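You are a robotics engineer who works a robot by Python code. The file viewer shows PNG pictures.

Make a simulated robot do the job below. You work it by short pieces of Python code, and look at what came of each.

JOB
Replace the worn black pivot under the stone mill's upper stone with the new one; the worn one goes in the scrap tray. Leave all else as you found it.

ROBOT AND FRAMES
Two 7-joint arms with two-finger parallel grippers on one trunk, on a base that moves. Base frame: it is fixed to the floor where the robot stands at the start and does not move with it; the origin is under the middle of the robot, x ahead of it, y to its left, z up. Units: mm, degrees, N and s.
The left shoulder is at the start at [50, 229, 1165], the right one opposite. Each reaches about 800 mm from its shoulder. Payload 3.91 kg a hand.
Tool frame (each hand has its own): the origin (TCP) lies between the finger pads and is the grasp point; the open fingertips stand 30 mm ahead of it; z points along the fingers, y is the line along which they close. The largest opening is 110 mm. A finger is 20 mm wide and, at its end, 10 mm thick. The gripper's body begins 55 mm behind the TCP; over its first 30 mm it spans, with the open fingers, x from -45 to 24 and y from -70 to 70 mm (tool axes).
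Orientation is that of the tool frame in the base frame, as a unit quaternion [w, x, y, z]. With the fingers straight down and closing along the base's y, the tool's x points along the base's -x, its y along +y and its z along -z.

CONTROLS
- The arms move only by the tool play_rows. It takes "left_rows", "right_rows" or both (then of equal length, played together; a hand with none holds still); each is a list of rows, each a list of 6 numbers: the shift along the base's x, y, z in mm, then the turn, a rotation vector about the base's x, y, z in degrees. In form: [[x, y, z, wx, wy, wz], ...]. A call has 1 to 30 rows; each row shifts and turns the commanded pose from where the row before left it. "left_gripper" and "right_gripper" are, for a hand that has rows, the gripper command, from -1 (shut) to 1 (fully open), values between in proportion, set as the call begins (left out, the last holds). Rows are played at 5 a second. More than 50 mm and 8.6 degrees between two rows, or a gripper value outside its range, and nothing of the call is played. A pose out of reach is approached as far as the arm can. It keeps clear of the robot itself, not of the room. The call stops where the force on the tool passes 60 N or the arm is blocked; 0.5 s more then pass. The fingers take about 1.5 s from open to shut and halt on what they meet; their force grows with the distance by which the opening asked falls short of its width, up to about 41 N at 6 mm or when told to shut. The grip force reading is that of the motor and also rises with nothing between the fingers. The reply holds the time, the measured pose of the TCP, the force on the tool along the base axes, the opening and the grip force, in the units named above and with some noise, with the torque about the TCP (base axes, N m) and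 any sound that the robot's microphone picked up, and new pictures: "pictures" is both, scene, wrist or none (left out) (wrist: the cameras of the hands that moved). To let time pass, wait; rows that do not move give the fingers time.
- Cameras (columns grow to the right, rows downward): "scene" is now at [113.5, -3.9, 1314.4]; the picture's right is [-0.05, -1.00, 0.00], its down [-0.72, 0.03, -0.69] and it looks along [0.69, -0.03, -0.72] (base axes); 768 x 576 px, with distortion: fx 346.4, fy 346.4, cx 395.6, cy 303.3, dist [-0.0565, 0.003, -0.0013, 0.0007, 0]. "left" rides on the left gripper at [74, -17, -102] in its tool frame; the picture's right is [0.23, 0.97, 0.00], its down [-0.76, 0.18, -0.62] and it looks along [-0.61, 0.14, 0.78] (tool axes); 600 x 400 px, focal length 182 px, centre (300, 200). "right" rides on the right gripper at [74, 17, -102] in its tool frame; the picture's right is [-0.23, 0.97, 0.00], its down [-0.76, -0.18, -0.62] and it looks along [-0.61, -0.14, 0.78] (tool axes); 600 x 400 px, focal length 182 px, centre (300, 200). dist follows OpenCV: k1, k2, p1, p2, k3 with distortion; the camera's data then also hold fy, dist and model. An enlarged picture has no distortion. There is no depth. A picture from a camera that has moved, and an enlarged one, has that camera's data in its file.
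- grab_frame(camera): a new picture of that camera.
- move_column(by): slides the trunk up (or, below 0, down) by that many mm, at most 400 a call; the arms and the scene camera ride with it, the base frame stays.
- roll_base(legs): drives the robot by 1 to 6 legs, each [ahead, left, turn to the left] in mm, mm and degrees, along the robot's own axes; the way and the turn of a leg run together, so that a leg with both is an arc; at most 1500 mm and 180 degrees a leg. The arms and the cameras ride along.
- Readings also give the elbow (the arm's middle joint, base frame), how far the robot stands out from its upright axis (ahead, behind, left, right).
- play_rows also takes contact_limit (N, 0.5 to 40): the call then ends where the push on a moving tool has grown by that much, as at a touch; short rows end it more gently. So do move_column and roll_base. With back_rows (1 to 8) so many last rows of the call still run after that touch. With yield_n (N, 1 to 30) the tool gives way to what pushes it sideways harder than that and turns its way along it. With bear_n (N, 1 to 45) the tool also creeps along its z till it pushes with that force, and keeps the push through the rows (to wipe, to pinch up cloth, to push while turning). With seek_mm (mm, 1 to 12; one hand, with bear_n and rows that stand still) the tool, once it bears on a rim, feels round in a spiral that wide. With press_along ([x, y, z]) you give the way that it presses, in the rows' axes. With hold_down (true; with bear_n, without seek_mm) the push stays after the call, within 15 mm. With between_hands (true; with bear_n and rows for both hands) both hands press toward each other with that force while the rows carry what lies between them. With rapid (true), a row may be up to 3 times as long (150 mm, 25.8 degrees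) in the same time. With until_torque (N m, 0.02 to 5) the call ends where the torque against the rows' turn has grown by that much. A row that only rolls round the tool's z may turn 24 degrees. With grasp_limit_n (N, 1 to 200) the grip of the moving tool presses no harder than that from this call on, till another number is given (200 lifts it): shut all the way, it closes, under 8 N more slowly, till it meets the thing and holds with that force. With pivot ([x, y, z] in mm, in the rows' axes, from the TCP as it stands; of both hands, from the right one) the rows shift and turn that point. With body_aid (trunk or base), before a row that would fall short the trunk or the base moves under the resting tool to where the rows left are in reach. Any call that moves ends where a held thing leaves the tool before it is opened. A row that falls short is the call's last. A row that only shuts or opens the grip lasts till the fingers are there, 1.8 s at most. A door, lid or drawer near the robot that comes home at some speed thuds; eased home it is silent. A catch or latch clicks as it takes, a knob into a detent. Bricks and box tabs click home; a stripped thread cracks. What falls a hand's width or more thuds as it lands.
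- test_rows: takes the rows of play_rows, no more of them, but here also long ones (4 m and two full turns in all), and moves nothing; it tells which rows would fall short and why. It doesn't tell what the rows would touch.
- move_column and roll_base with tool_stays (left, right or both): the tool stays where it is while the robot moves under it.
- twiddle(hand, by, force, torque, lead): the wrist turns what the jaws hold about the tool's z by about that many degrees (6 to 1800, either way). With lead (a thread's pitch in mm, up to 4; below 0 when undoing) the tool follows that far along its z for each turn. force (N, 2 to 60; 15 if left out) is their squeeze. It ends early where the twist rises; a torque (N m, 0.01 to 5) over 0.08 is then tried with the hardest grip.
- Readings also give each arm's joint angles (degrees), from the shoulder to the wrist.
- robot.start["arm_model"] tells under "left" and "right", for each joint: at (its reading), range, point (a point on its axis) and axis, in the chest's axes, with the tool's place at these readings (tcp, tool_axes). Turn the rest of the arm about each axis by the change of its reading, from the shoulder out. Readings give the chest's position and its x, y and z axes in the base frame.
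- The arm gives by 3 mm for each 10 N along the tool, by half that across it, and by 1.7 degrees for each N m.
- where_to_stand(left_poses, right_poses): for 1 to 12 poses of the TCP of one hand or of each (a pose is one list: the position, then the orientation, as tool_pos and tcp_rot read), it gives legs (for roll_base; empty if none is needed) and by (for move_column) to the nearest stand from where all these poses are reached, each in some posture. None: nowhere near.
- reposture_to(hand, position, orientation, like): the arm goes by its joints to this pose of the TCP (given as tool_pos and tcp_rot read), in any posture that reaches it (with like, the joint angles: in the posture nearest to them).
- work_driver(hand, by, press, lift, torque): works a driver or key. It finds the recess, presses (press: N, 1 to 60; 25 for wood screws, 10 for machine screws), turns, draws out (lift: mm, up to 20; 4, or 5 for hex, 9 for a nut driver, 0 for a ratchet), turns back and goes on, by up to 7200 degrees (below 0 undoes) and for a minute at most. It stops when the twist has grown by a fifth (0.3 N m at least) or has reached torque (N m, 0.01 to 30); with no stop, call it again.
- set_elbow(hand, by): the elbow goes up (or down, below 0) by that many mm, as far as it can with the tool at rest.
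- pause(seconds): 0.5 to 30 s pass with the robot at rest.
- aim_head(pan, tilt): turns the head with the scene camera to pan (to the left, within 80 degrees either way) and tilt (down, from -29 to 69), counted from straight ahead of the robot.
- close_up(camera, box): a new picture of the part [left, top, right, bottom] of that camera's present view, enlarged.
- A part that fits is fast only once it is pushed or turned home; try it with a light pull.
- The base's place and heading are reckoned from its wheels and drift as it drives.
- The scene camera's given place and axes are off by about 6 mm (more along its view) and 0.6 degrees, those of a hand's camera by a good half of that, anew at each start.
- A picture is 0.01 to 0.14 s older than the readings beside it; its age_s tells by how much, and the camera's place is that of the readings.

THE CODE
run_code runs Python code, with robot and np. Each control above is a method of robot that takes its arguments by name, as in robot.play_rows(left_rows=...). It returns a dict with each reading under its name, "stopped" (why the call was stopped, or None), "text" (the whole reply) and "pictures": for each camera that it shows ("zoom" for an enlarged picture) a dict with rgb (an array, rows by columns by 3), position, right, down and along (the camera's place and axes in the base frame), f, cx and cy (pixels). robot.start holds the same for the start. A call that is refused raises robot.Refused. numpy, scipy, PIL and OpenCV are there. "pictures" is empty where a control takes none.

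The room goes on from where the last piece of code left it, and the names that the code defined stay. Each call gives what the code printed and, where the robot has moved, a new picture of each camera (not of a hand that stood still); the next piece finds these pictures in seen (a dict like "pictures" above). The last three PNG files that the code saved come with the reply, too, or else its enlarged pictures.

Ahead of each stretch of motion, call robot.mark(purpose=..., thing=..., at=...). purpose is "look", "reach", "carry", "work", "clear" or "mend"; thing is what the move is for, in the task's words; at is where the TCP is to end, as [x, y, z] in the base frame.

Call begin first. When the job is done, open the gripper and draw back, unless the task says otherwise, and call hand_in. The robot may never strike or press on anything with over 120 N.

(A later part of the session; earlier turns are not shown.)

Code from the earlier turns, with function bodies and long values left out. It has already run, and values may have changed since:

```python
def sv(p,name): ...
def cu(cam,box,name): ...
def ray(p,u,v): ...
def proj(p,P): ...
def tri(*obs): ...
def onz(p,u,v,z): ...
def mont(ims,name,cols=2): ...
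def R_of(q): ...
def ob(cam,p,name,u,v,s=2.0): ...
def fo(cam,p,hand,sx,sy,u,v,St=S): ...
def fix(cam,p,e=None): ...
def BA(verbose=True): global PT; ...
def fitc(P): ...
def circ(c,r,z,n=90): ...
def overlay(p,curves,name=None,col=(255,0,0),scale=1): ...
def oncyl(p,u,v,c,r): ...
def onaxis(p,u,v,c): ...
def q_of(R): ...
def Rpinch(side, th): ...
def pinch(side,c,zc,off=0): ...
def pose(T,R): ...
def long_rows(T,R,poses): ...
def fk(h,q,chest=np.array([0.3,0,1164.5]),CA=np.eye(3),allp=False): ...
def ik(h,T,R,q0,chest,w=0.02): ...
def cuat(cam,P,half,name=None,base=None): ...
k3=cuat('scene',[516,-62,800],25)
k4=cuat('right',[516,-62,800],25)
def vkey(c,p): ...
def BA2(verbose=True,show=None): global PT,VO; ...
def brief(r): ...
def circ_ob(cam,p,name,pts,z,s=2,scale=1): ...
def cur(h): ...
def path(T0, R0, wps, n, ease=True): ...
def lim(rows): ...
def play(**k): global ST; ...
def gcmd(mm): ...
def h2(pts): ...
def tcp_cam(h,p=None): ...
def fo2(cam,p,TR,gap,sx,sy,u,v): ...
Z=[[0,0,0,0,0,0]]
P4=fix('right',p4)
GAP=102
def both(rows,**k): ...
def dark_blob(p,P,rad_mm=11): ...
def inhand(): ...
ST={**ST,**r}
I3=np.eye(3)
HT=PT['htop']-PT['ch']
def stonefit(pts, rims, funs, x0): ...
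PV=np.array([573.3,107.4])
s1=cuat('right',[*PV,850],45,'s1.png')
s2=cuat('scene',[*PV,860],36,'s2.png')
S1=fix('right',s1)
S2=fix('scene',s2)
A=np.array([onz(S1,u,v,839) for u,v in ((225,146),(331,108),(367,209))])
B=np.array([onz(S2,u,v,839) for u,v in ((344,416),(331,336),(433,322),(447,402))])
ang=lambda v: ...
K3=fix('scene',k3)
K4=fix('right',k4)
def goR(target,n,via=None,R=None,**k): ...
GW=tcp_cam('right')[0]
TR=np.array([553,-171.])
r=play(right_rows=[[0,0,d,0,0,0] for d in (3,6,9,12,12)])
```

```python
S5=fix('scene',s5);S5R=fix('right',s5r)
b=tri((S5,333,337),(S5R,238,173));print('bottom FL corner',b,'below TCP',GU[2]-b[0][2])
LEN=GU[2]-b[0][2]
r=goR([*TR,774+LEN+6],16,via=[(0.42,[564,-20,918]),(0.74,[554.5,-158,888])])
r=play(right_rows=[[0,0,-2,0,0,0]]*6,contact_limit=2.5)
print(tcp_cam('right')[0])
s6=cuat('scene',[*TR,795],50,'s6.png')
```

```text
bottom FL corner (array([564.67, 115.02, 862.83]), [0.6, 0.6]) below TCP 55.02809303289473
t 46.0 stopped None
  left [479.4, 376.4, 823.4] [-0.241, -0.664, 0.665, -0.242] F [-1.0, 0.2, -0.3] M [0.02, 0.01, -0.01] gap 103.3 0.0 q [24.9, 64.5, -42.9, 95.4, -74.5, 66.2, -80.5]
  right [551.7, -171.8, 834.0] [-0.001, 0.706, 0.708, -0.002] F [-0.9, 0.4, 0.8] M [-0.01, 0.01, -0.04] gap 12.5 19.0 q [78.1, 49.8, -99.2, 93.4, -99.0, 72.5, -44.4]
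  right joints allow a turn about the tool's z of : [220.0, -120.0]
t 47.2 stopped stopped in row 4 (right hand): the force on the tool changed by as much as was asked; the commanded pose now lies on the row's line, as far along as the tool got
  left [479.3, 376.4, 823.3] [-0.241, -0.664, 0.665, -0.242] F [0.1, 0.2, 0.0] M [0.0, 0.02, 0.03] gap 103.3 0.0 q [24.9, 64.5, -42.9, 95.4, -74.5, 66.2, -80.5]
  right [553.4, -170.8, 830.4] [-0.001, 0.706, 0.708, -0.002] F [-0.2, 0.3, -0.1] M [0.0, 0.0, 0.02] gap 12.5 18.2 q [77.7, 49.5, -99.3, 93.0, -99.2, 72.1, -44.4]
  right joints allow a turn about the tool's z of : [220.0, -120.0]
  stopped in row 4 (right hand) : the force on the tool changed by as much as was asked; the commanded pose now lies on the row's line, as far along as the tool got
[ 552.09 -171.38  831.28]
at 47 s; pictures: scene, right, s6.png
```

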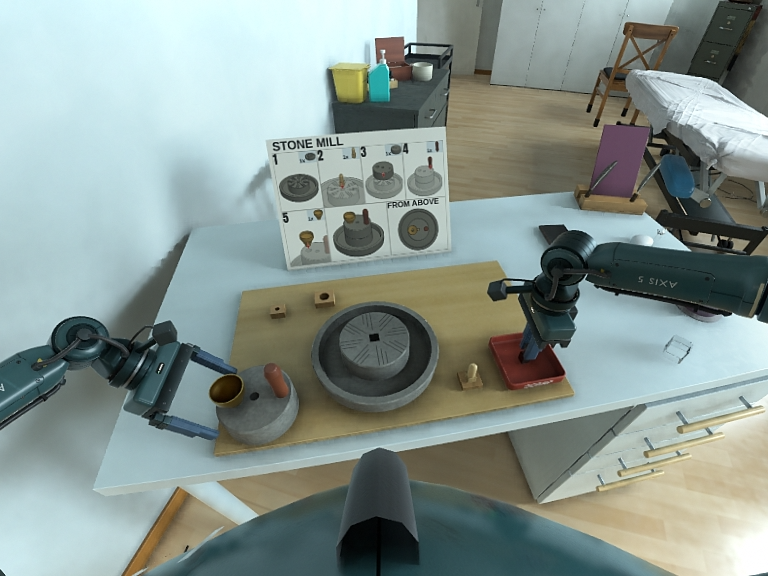

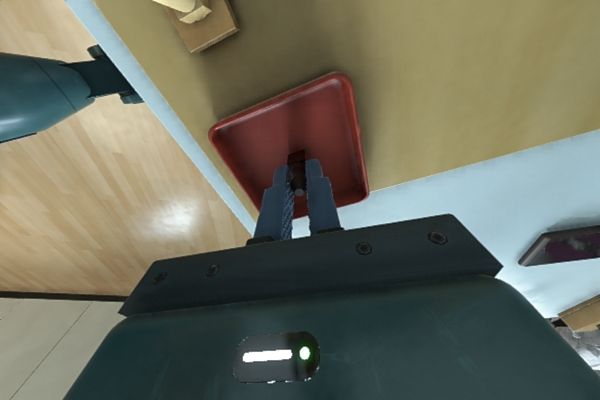

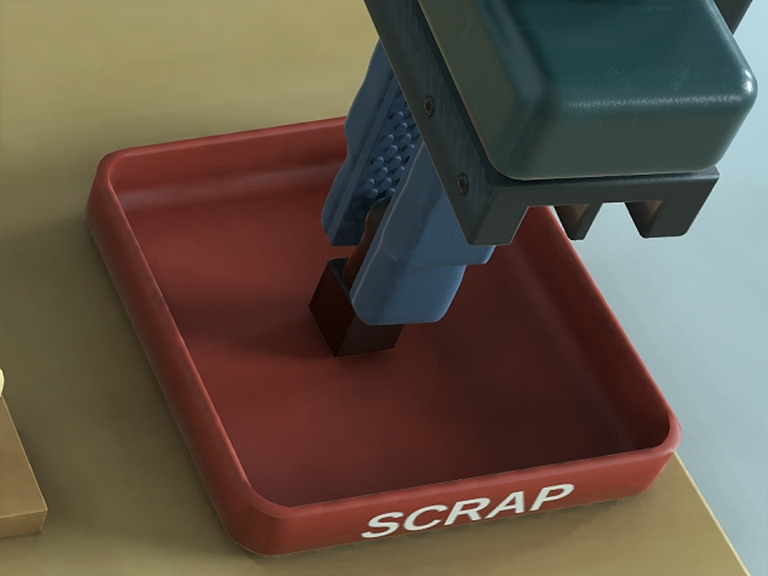

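```python
robot.mark(purpose='clear',thing="the worn black pivot",at=[550,-160,870])
r=play(right_rows=Z,right_gripper=gcmd(38))
NP=PT['ntip'].copy()
robot.mark(purpose='reach',thing="the new pivot",at=[NP[0],NP[1],826])
r=goR([NP[0],NP[1],864],11,via=[(0.33,[551,-163,866]),(0.72,[524,-82,876])])
print(tcp_cam('right')[0])
t1=cuat('right',NP-[0,0,25],45,'t1.png');t2=cuat('scene',NP-[0,0,22],25,'t2.png')
```

```text
t 48.2 stopped None
  left [479.4, 376.4, 823.3] [-0.241, -0.664, 0.665, -0.242] F [-0.1, -0.8, -0.1] M [-0.01, -0.02, -0.01] gap 103.3 0.0 q [24.9, 64.5, -42.9, 95.4, -74.5, 66.2, -80.5]
  right [553.4, -170.9, 830.4] [-0.001, 0.706, 0.708, -0.002] F [-0.7, 0.7, 0.1] M [-0.01, -0.01, 0.0] gap 37.6 0.0 q [77.7, 49.5, -99.3, 93.0, -99.2, 72.1, -44.4]
  left_mean force : [0.01, 0.04, 0.29]
  right_mean force : [-0.01, -0.1, -0.16]
  right joints allow a turn about the tool's z of : [220.0, -120.0]
t 50.8 stopped None
  left [479.3, 376.3, 823.3] [-0.241, -0.664, 0.665, -0.242] F [0.3, -0.2, 0.2] M [0.02, -0.01, 0.01] gap 103.3 0.0 q [24.9, 64.5, -42.9, 95.4, -74.5, 66.2, -80.5]
  right [517.5, -59.2, 863.0] [-0.001, 0.706, 0.708, -0.002] F [0.0, 0.1, 0.1] M [0.01, 0.0, -0.03] gap 37.6 0.1 q [79.5, 39.0, -97.2, 102.6, -101.0, 78.5, -24.8]
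  right joints allow a turn about the tool's z of : [200.0, -140.0]
[517.8  -58.03 864.04]
at 51 s; pictures: scene, right, t1.png, t2.png
```

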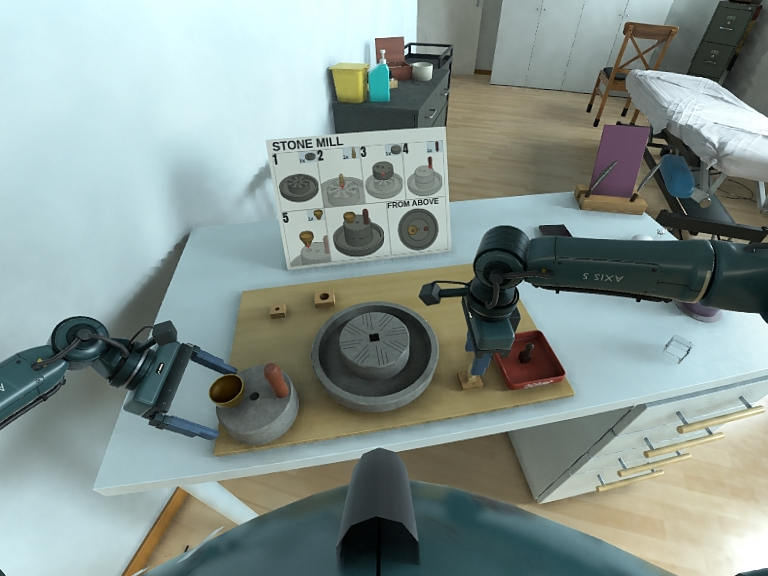

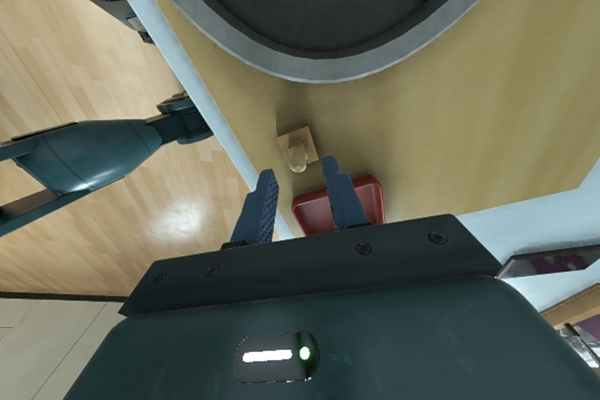

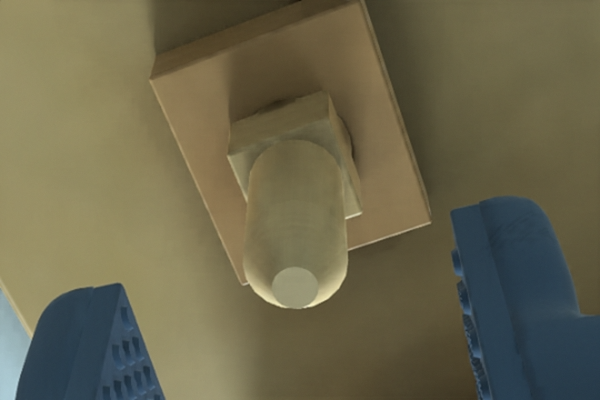

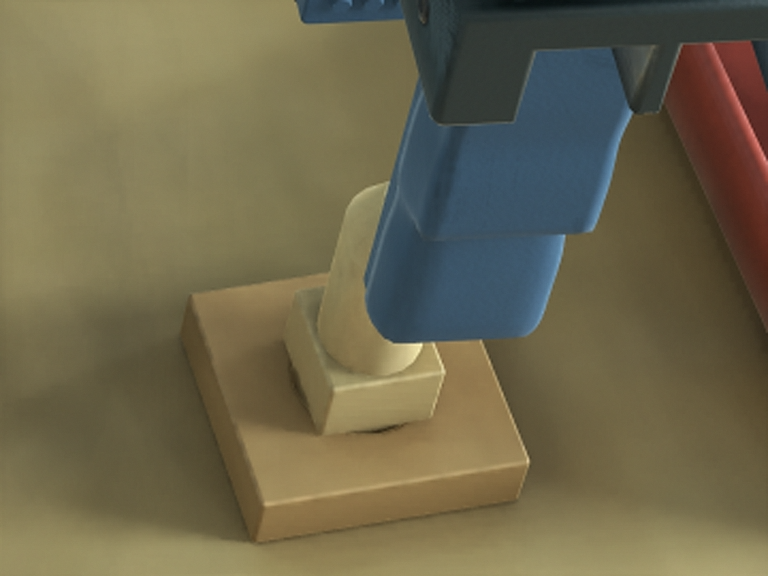

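```python
T1=fix('right',t1);T2=fix('scene',t2)
tip=tri((T1,295,287),(K3,405,176),(K4,287.5,262.5));print('tip',tip,onz(T1,295,287,823.8))
print('sq',tri((T1,227,154),(T2,333,388)),tri((T1,150,80),(T2,264,505)))
A=np.array([onz(T1,u,v,792) for u,v in ((227,154),(330,116),(362,213))]);print(A,(A[0]+A[2])/2,ang(A[1]-A[0]),ang(A[1]-A[2])-90)
NP=onz(T1,295,287,823.8)
r=goR([NP[0],NP[1],829],5)
print(tcp_cam('right')[0])
r=play(right_rows=Z,right_gripper=-1,grasp_limit_n=25)
GN=tcp_cam('right')[0];print(GN)
t3=cu('right',[240,120,360,200],'t3.png')
```

```text
tip (array([517.01, -59.79, 824.6 ]), [0.4, 0.3, 0.6]) [516.68 -59.8  823.8 ]
sq (array([508.23, -52.63, 793.57]), [0.2, 0.2]) (array([498.25, -43.28, 781.74]), [0.0, 0.0])
[[507.97 -53.06 792.  ]
 [523.93 -50.98 792.  ]
 [525.38 -66.81 792.  ]] [516.68 -59.93 792.  ] 7.431378057814823 5.252222057016269
t 52.2 stopped None
  left [479.4, 376.4, 823.3] [-0.241, -0.664, 0.665, -0.242] F [-0.4, -0.1, 0.6] M [-0.01, 0.0, 0.02] gap 103.3 0.1 q [24.9, 64.5, -42.9, 95.4, -74.5, 66.2, -80.5]
  right [516.8, -60.9, 826.3] [-0.001, 0.706, 0.708, -0.002] F [-0.2, -0.2, -0.6] M [-0.01, -0.02, -0.02] gap 37.6 0.1 q [76.9, 38.1, -100.2, 100.2, -103.6, 74.3, -25.1]
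  right joints allow a turn about the tool's z of : [200.0, -150.0]
[517.72 -60.5  827.04]
t 53.9 stopped None
  left [479.4, 376.4, 823.3] [-0.241, -0.664, 0.665, -0.242] F [-0.7, -0.5, -0.3] M [-0.01, 0.04, -0.02] gap 103.3 0.1 q [24.9, 64.5, -42.9, 95.4, -74.5, 66.2, -80.5]
  right [516.8, -61.1, 826.3] [-0.001, 0.706, 0.708, -0.002] F [-0.7, -0.6, 0.6] M [0.01, 0.0, 0.0] gap 12.2 24.3 q [76.9, 38.1, -100.2, 100.3, -103.7, 74.2, -25.1]
  left_mean force : [-0.01, 0.03, -0.35]
  right_mean force : [-0.14, -0.06, 0.0]
  right joints allow a turn about the tool's z of : [200.0, -150.0]
[517.67 -60.68 827.01]
at 54 s; pictures: scene, right, t3.png
```

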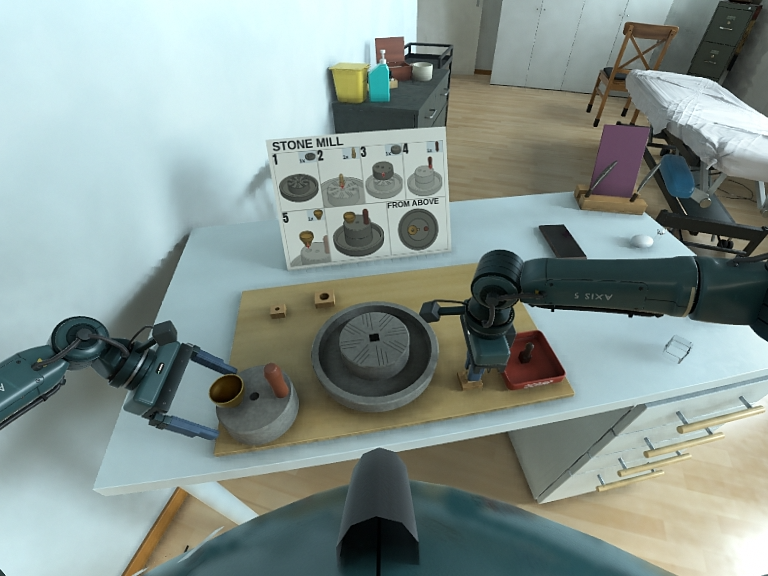

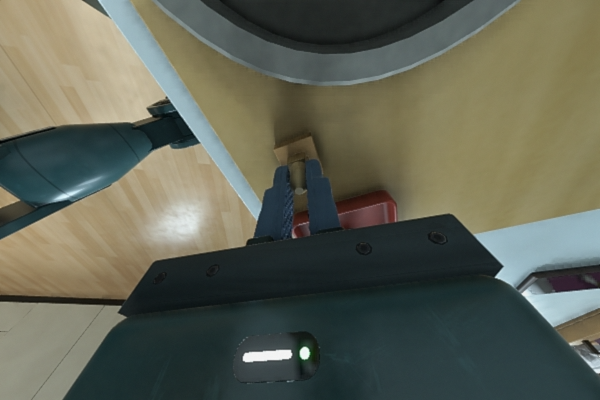

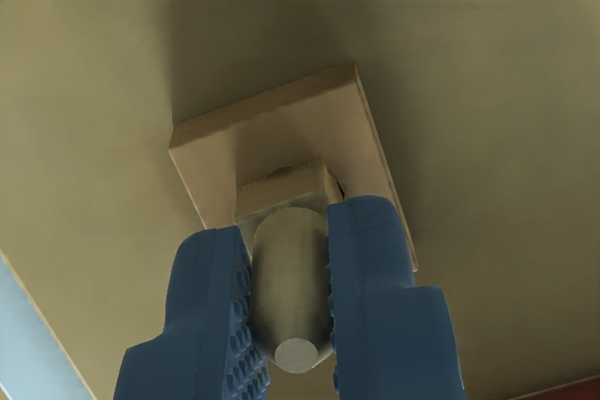

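```python
robot.mark(purpose='carry',thing="the new pivot",at=[573.3,107.3,875])
r=goR([573.6,107.2,904],18,via=[(0.18,[GN[0],GN[1],857]),(0.4,[528,-30,908]),(0.62,[556,55,924]),(0.82,[572.5,103,918])])
GH=tcp_cam('right')[0];print(GH)
t4=cu('right',[261,130,339,182],'t4.png');t5=cuat('scene',[*PV,850],24,'t5.png')
```

```text
t 57.8 stopped None
  left [479.4, 376.4, 823.3] [-0.241, -0.664, 0.665, -0.242] F [-0.2, -0.6, 0.0] M [0.0, 0.02, 0.01] gap 103.3 0.1 q [24.9, 64.5, -42.9, 95.4, -74.5, 66.2, -80.5]
  right [572.6, 106.0, 906.0] [-0.001, 0.706, 0.708, -0.002] F [-0.1, -0.9, 0.6] M [0.01, -0.02, -0.01] gap 12.2 24.5 q [83.4, 7.8, -93.5, 73.9, -95.0, 84.1, -23.4]
  right joints allow a turn about the tool's z of : [190.0, -140.0]
[573.25 107.16 905.52]
at 58 s; pictures: scene, right, t4.png, t5.png
```

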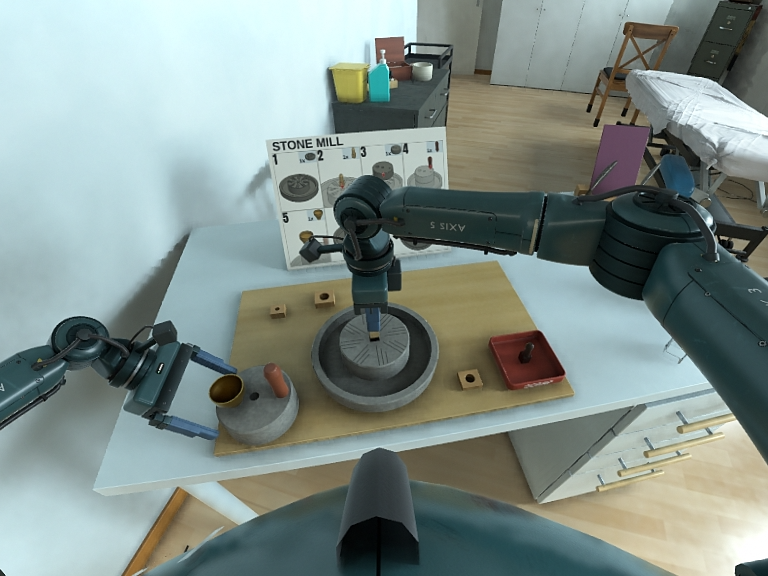

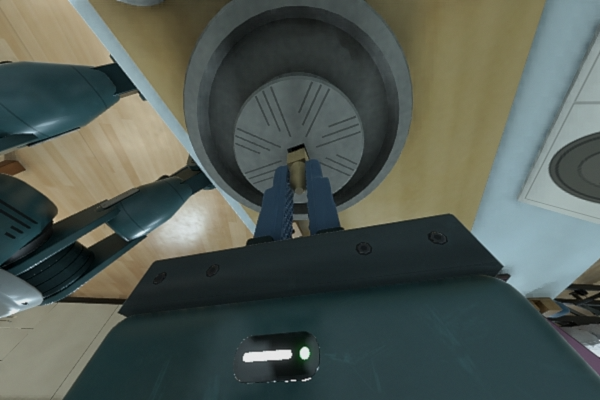

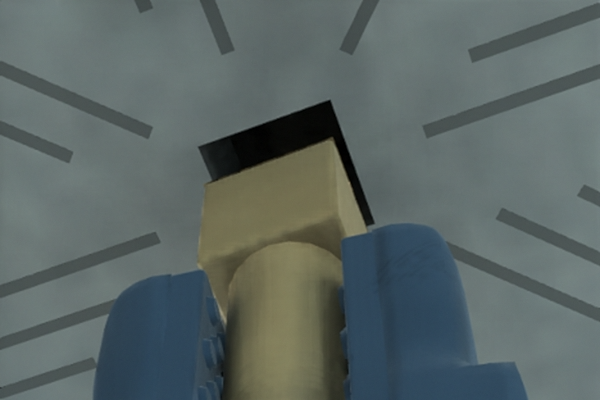

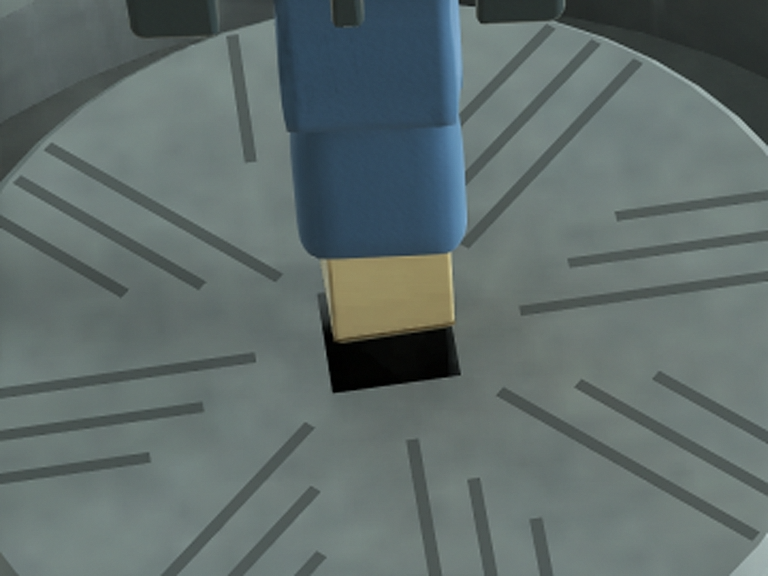

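```python
T4=fix('right',t4);T5=fix('scene',t5)
sFL=tri((T4,198,147),(T5,333,393));pFL=tri((T4,205,184),(T5,335,343));print(sFL,pFL)
zs,zp=sFL[0][2],pFL[0][2]
u=np.array([np.cos(np.radians(6.7)),np.sin(np.radians(6.7)),0]);v=np.array([-u[1],u[0],0])
a,b=onz(T4,198,147,zs),onz(T4,330,100,zs);c,d_=onz(T4,205,184,zp),onz(T4,333,138,zp)
du=((a+b-c-d_)/2)@u;print('du',du,'len',np.linalg.norm(a-b),np.linalg.norm(c-d_),ang(b-a),ang(d_-c),'edge gap v',((a+b-c-d_)/2)@v)
a,b=onz(T5,333,393,zs),onz(T5,460,374,zs);c,d_=onz(T5,335,343,zp),onz(T5,455,325,zp)
dv=((a+b-c-d_)/2)@v;print('dv',dv,'len',np.linalg.norm(a-b),np.linalg.norm(c-d_),ang(a-b)-90,ang(c-d_)-90,'edge gap u',((a+b-c-d_)/2)@u)
print(du*u+dv*v)
```

```text
(array([563.5 , 115.24, 840.73]), [0.0, 0.0]) (array([564.56, 114.4 , 850.04]), [0.0, 0.0])
du -0.3933563322546829 len 17.02315664376505 15.878933622348283 6.684057591078046 7.183442498466407 edge gap v 0.9430222974175873
dv 0.3711823474353858 len 16.985792085980904 15.892775750620642 7.386173750796502 7.510907980849538 edge gap u -0.9374752714093394
[-0.43  0.32  0.  ]
at 58 s; pictures: none, as the robot has not moved
```

```python
rows=[[-.4,.15,-2,0,0,0],[-.3,.1,-2.5,0,0,0]]+[[0,0,-2,0,0,0]]*4+[[0,0,-3,0,0,0]]*5+[[0,0,-1.5,0,0,0]]*4
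r=play(right_rows=rows,contact_limit=5)
print(tcp_cam('right')[0])
t4=cu('right',[261,130,339,182],'t4.png');t5=cuat('scene',[*PV,850],24,'t5.png')
```

```text
t 61.4 stopped stopped in row 15 (right hand): the force on the tool changed by as much as was asked; the commanded pose now lies on the row's line, as far along as the tool got
  left [479.3, 376.3, 823.3] [-0.241, -0.664, 0.665, -0.242] F [-0.4, -0.8, -0.5] M [-0.03, 0.0, -0.03] gap 103.3 0.1 q [24.9, 64.5, -42.9, 95.4, -74.5, 66.2, -80.5]
  right [572.4, 107.8, 875.1] [-0.001, 0.706, 0.708, -0.002] F [-0.4, 0.2, 0.7] M [-0.02, 0.05, -0.03] gap 12.2 23.9 q [80.7, 7.1, -95.1, 72.3, -96.9, 81.4, -23.9]
  right joints allow a turn about the tool's z of : [200.0, -140.0]
  stopped in row 15 (right hand) : the force on the tool changed by as much as was asked; the commanded pose now lies on the row's line, as far along as the tool got
[572.39 106.25 876.09]
at 61 s; pictures: scene, right, t4.png, t5.png
```

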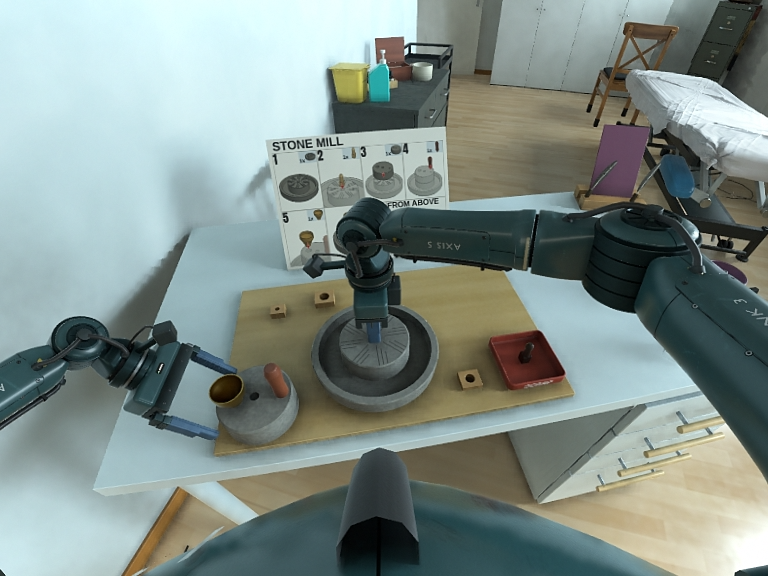

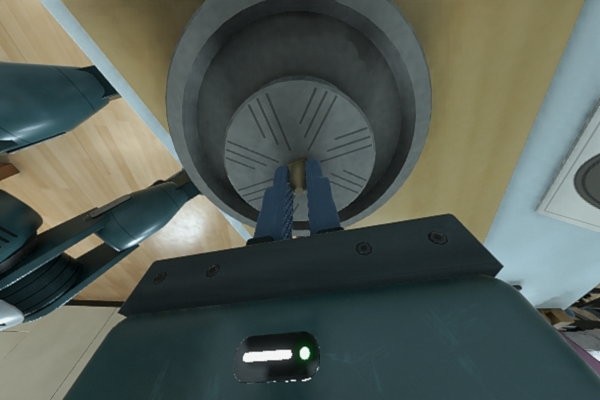

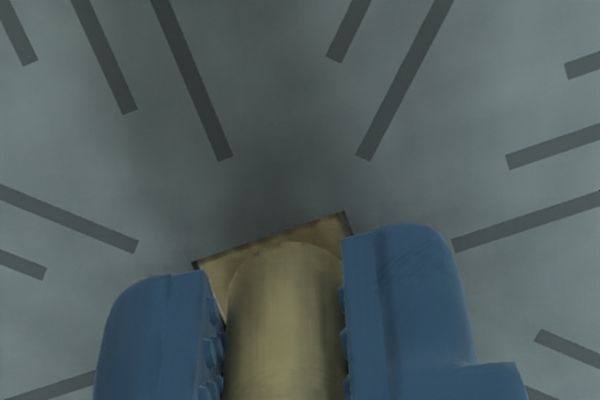

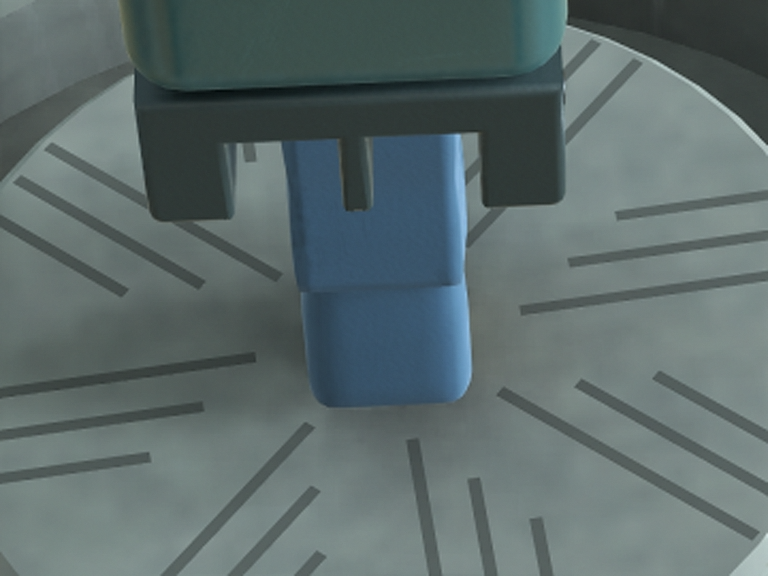

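```python
u1=cuat('scene',[481,308,819],60,'u1.png');u2=cu('left',[180,25,435,195],'u2.png')
U1=fix('scene',u1);U2=fix('left',u2)
h=dark_blob(U1,[481,308,818.5]);print(h,onz(U1,*h,818.5),tcp_cam('left')[0])
```

```text
[409.44 284.34] [480.05 303.66 818.5 ] [480.21 377.28 823.01]
at 61 s; pictures: u1.png, u2.png
```

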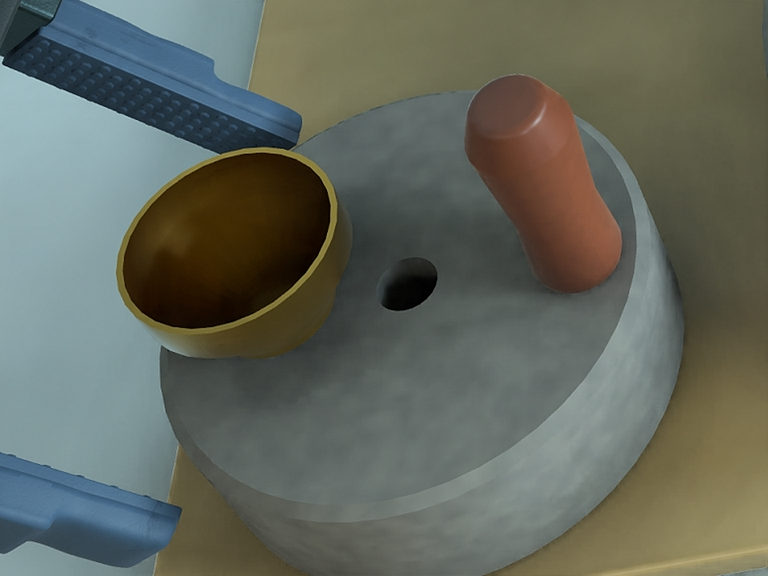

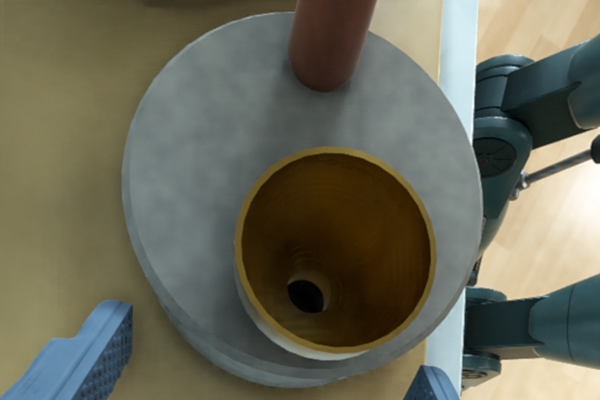

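```python
xs=stonefit([(U1,[0,0,0],407,284),(U1,HT,507,105)],
 [(U1,58,0,[(167,380),(190,440),(250,490),(330,506),(420,490),(510,443),(590,370),(632,270),(625,180),(590,135),(440,93),(360,113),(300,145)]),(U2,58,0,[(129,190),(140,115),(190,45),(280,13),(400,52),(455,115),(481,200),(465,278),(430,325),(150,265),(200,330),(260,362)])],
 [(U1,[(117,270),(140,212),(200,162),(265,148),(315,165),(338,210),(315,268),(260,316),(195,334),(140,316)]),(U2,[(236,245),(260,180),(330,147),(400,178),(436,255),(410,322),(335,352),(268,320)])],[480,304,819,0,0,0])
CP=xs[:2].copy();ZP=xs[2]-22
robot.mark(purpose='clear',thing="the new pivot",at=[570,112,905])
r=play(right_rows=Z,right_gripper=gcmd(30),grasp_limit_n=200)
robot.mark(purpose='reach',thing="the stone mill's upper stone",at=pinch(-1,CP,ZP)[0].tolist())
T0=tcp_cam('right')[0]
rr,TT,_=path(T0,cur('right')[1],[(0.2,T0+[0,4,32],cur('right')[1]),(0.5,np.array([522,178,912.]),Rpinch(-1,26)),(0.77,*pinch(-1,CP,ZP+38,20)),(1,*pinch(-1,CP,ZP+.5,6))],20)
l2,_,_=path(tcp_cam('left')[0],cur('left')[1],[(1,*pinch(1,CP,ZP,6))],5);lr=np.r_[np.zeros((15,6)),l2]
t=robot.test_rows(left_rows=lr.tolist(),right_rows=rr.tolist());print(t['text'],lim(rr))
if 'every row' in t['text']:
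    r=play(left_rows=lr,right_rows=rr,right_gripper=gcmd(GAP))
    print(tcp_cam('left')[0],tcp_cam('right')[0],pinch(1,CP,ZP)[0],pinch(-1,CP,ZP)[0])
    u3=cuat('scene',[481,304,810],75,'u3.png');u4=cuat('left',[573,107,858],40,'u4.png') if proj(fix('left',seen['left']),[573,107,858])[0][1]>10 else None
```

```text
top centre [479.76 304.2  819.92] rot [ 0.34 -0.18  0.8 ] rms 0.83
t 62.2 stopped None
  left [479.4, 376.4, 823.4] [-0.241, -0.664, 0.665, -0.242] F [-0.2, -0.1, 0.1] M [0.0, 0.0, -0.01] gap 103.3 0.0 q [24.9, 64.5, -42.9, 95.4, -74.5, 66.2, -80.5]
  right [572.4, 107.7, 875.0] [-0.001, 0.706, 0.708, -0.002] F [-0.6, -0.2, -0.9] M [0.0, 0.05, 0.01] gap 29.4 0.1 q [80.6, 7.1, -95.1, 72.4, -96.9, 81.4, -23.9]
  left_mean force : [0.02, 0.21, -0.48]
  right_mean force : [0.12, -0.08, 0.09]
  right joints allow a turn about the tool's z of : [200.0, -140.0]
every row is in reach (np.float64(24.3), np.float64(7.5))
t 66.5 stopped None
  left [479.8, 369.8, 814.2] [-0.241, -0.664, 0.665, -0.242] F [-0.6, -0.2, -0.2] M [0.04, 0.03, 0.0] gap 103.3 0.0 q [24.7, 63.3, -43.6, 95.1, -75.7, 65.3, -80.3]
  right [479.2, 239.7, 813.9] [-0.241, 0.667, 0.663, 0.242] F [0.7, -1.0, -0.7] M [-0.01, 0.02, -0.01] gap 102.3 0.0 q [59.4, 9.3, -90.0, 84.6, -108.5, 43.9, -17.7]
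  left joints allow a turn about the tool's z of : [90.0, -250.0]
  right joints allow a turn about the tool's z of : [210.0, -160.0]
[480.19 370.45 812.98] [478.33 239.37 814.11] [479.76 363.91 814.41] [479.76 244.5  814.41]
at 67 s; pictures: scene, right, left, u3.png
```

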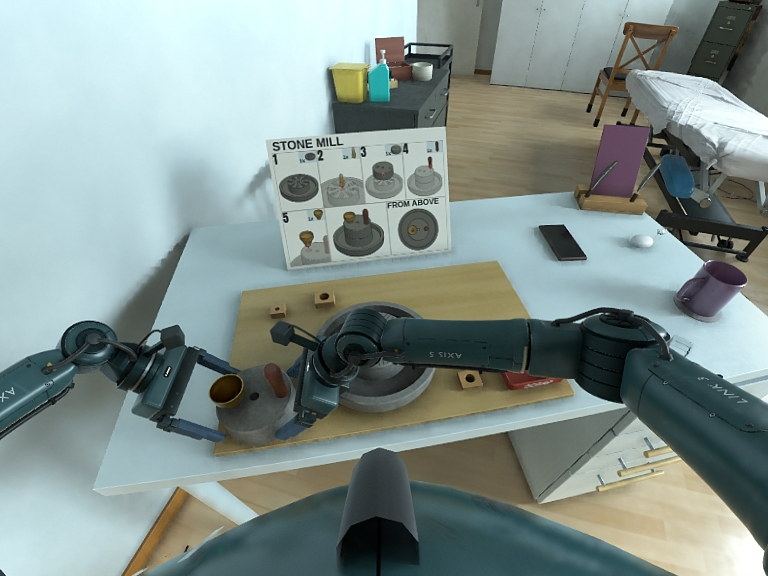

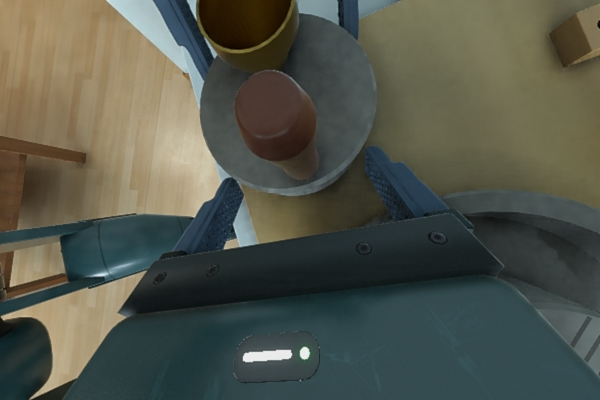

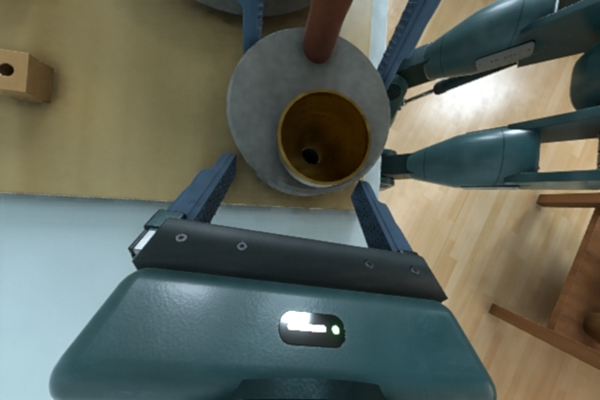

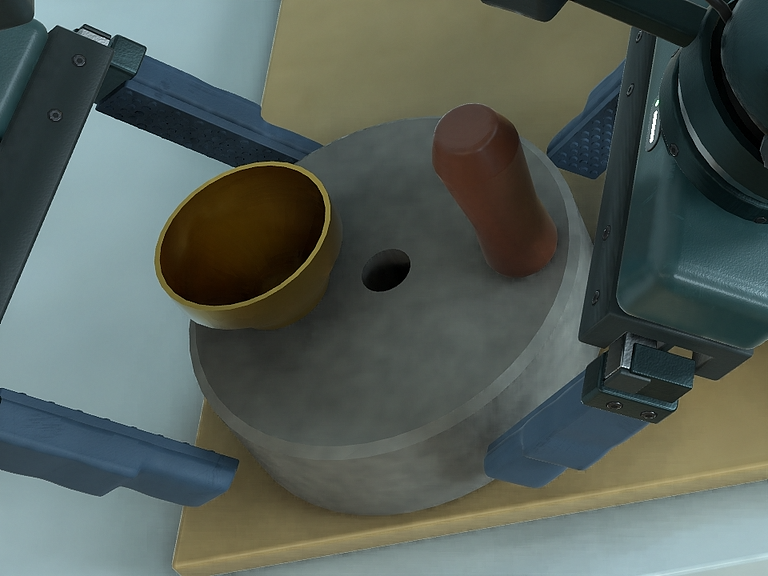

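```python
BN=33
r=both(Z*7)
print(tcp_cam('left')[0],tcp_cam('right')[0]);print(inhand())
```

```text
t 68.1 stopped None
  left [480.3, 362.6, 813.0] [0.228, 0.672, -0.667, 0.23] F [-2.1, 31.2, -0.6] M [0.51, 0.0, -0.01] gap 104.5 19.0 q [25.7, 62.9, -44.6, 96.9, -79.1, 65.0, -76.1]
  right [480.8, 246.1, 814.0] [-0.233, 0.669, 0.668, 0.229] F [-5.2, -34.5, 6.6] M [-0.4, 0.1, 0.34] gap 105.1 18.5 q [60.1, 6.9, -90.0, 82.0, -107.8, 45.9, -17.8]
  left_mean force : [-0.9, 18.88, 0.47]
  right_mean force : [-3.9, -23.15, 5.21]
  left joints allow a turn about the tool's z of : [90.0, -250.0]
  right joints allow a turn about the tool's z of : [210.0, -160.0]
[482.41 363.81 815.65] [480.86 246.82 813.26]
[320.37 154.02  47.25 278.33 143.86  40.47]
at 68 s; pictures: scene, right, left
```

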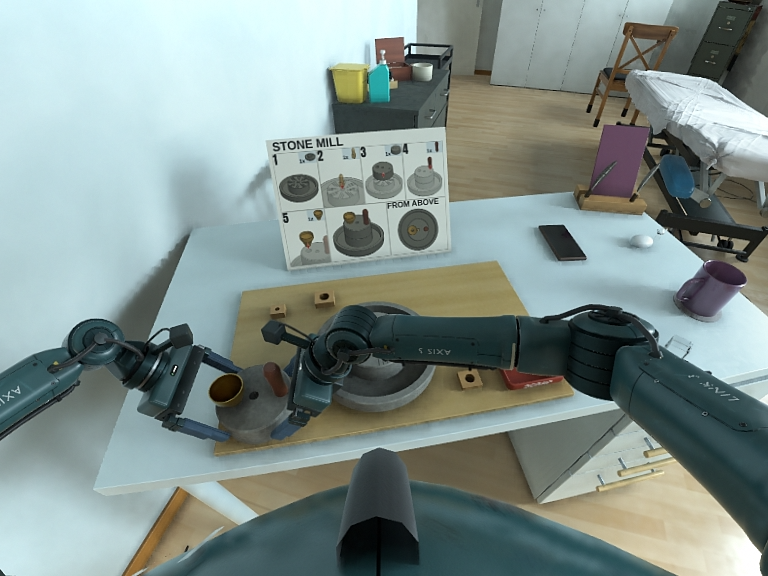

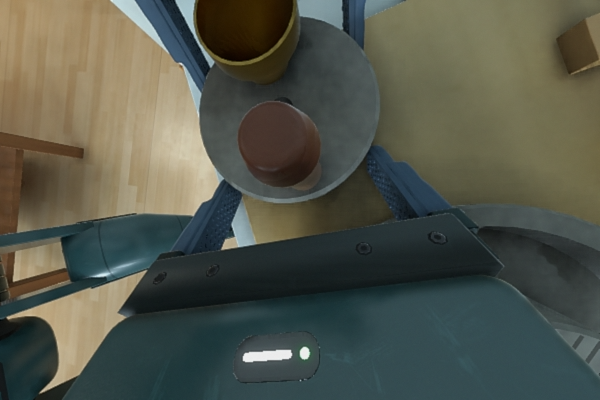

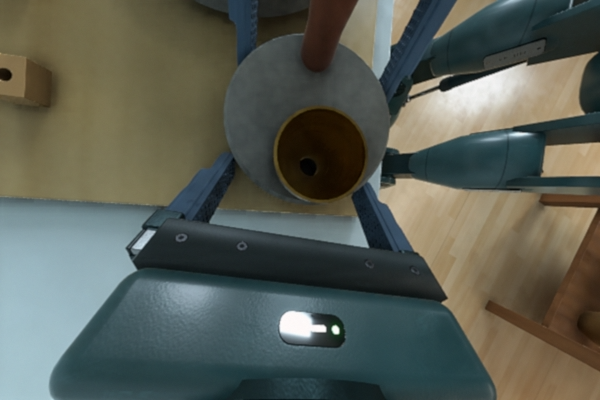

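```python
def both2(lr,rr,**k):
    mid=(cur('left')[0]-cur('right')[0])/2
    return play(left_rows=lr,right_rows=rr,between_hands=True,bear_n=BN,pivot=mid.tolist(),**k)
def blobs():
    # handle top and hole in the right camera, funnel in the left
    return inhand()
robot.mark(purpose='carry',thing="the stone mill's upper stone",at=[574,49,884])
dl=[0,0,1,2,3,4,4,3];dr=[1,1.5,2,2.5,3,4,4,3]
r=both2([[-.15,0,d,0,0,0] for d in dl],[[-.2,0,d,0,0,0] for d in dr],left_gripper=gcmd(98.9),right_gripper=gcmd(98.9))
print(tcp_cam('left')[0],tcp_cam('right')[0]);print(inhand())
u3=cuat('scene',[481,304,820],75,'u3.png')
```

```text
t 70.2 stopped None
  left [481.0, 363.6, 826.9] [0.225, 0.673, -0.668, 0.224] F [0.7, 32.7, -6.3] M [0.81, -0.06, -0.07] gap 104.5 40.0 q [26.8, 64.1, -44.2, 99.1, -79.4, 66.0, -73.8]
  right [481.3, 248.4, 825.9] [-0.225, 0.673, 0.669, 0.222] F [-1.3, -32.4, -9.1] M [-0.8, 0.05, 0.23] gap 104.8 39.5 q [61.7, 6.8, -89.7, 83.6, -107.9, 48.2, -15.7]
  left joints allow a turn about the tool's z of : [100.0, -250.0]
  right joints allow a turn about the tool's z of : [210.0, -160.0]
[482.14 363.01 828.16] [481.43 248.42 824.92]
[320.44 153.75  47.06 280.95 153.12  38.69]
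at 70 s; pictures: scene, right, left, u3.png
```

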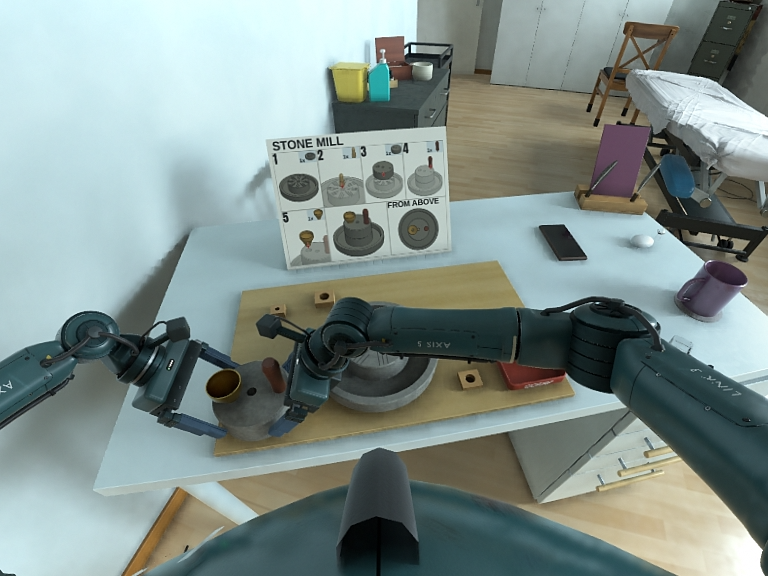

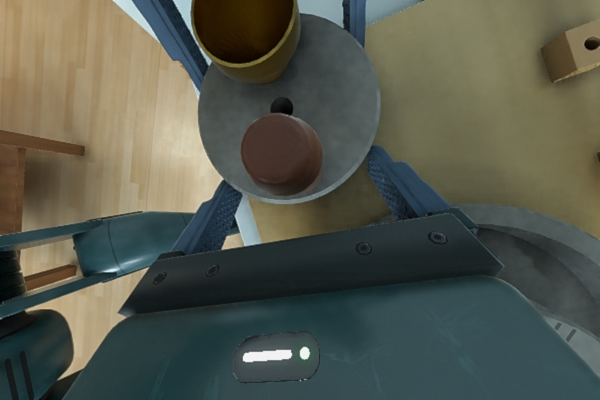

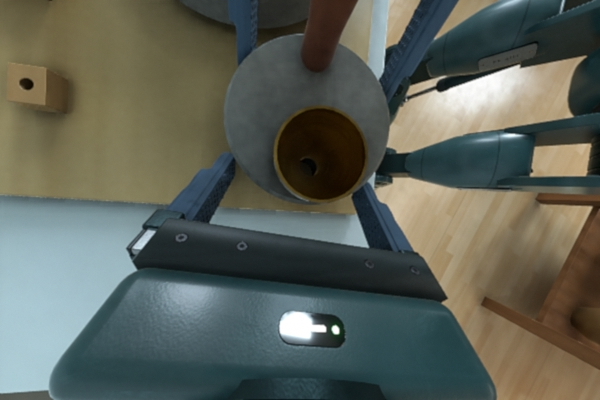

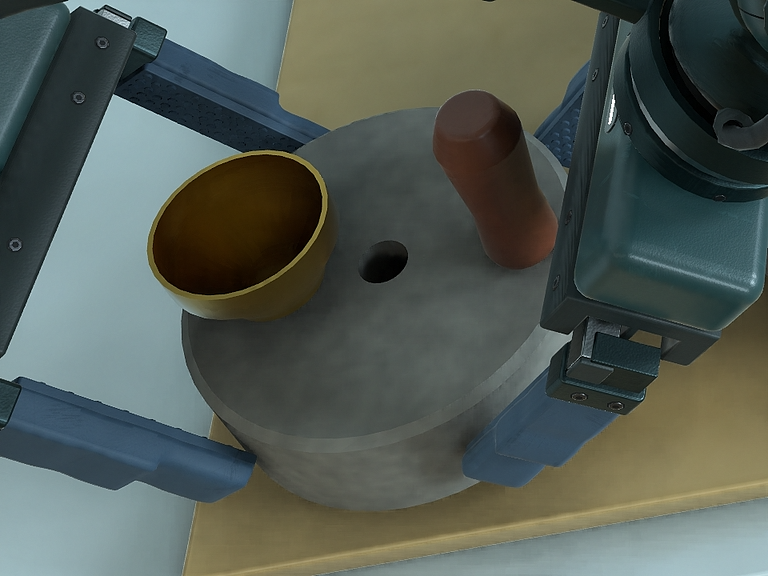

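```python
d=np.array([573.4-481.8,107.9-305.7,0])
wps=[(0.25,d*0.01+[0,0,58],I3),(0.44,d*0.14+[0,0,104],I3),(0.68,d*0.68+[0,0,117],I3),(0.87,d*0.97+[0,0,113],I3),(1,d+[0,0,102],I3)]
rows,TT,_=path(np.zeros(3),I3,wps,30);print(np.round(TT).tolist(),lim(rows))
fr=rows[:,1]/rows[:,1].sum();lr=rows.copy();rr=rows.copy();lr[:,2]+=1.5*fr;rr[:,2]-=1.5*fr
t=robot.test_rows(left_rows=lr.tolist(),right_rows=rr.tolist());print(t['text'])
if 'every row' in t['text']:
    r=both2(lr,rr)
    print(tcp_cam('left')[0],tcp_cam('right')[0]);print(inhand())
    q1=cu('right',[135,0,465,220],'q1.png');q2=cu('left',[165,25,435,205],'q2.png');q3=cuat('scene',[573,107,905],100,'q3.png')
```

```text
[[0.0, 0.0, 0.0], [0.0, -0.0, 3.0], [0.0, -0.0, 7.0], [0.0, -0.0, 12.0], [0.0, -0.0, 18.0], [0.0, -0.0, 24.0], [0.0, -1.0, 32.0], [0.0, -1.0, 39.0], [1.0, -1.0, 48.0], [1.0, -2.0, 57.0], [2.0, -4.0, 67.0], [4.0, -8.0, 79.0], [7.0, -14.0, 91.0], [10.0, -22.0, 100.0], [15.0, -31.0, 105.0], [22.0, -47.0, 109.0], [32.0, -68.0, 112.0], [42.0, -91.0, 115.0], [53.0, -114.0, 116.0], [61.0, -132.0, 117.0], [68.0, -147.0, 117.0], [75.0, -163.0, 116.0], [81.0, -176.0, 115.0], [86.0, -186.0, 114.0], [89.0, -191.0, 113.0], [90.0, -194.0, 112.0], [90.0, -195.0, 110.0], [91.0, -197.0, 108.0], [91.0, -197.0, 105.0], [92.0, -198.0, 104.0], [92.0, -198.0, 102.0]] (np.float64(25.6), np.float64(0.0))
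every row is in reach
t 76.7 stopped None
  left [573.7, 167.4, 927.4] [0.228, 0.672, -0.668, 0.223] F [-0.9, 32.7, -8.6] M [0.77, -0.03, -0.28] gap 101.7 17.5 q [54.0, 33.3, -53.3, 91.8, -93.8, 77.2, -44.3]
  right [573.1, 46.1, 928.9] [-0.23, 0.672, 0.666, 0.226] F [-1.0, -32.9, -7.1] M [-0.76, 0.05, 0.25] gap 102.5 21.5 q [68.0, 34.8, -74.2, 91.2, -83.9, 63.5, -41.1]
  left joints allow a turn about the tool's z of : [120.0, -220.0]
  right joints allow a turn about the tool's z of : [210.0, -130.0]
[573.88 166.86 927.67] [573.68  47.72 930.08]
[318.62 155.08  46.76 270.64 129.02  40.56]
at 77 s; pictures: scene, right, left, q1.png, q2.png, q3.png
```

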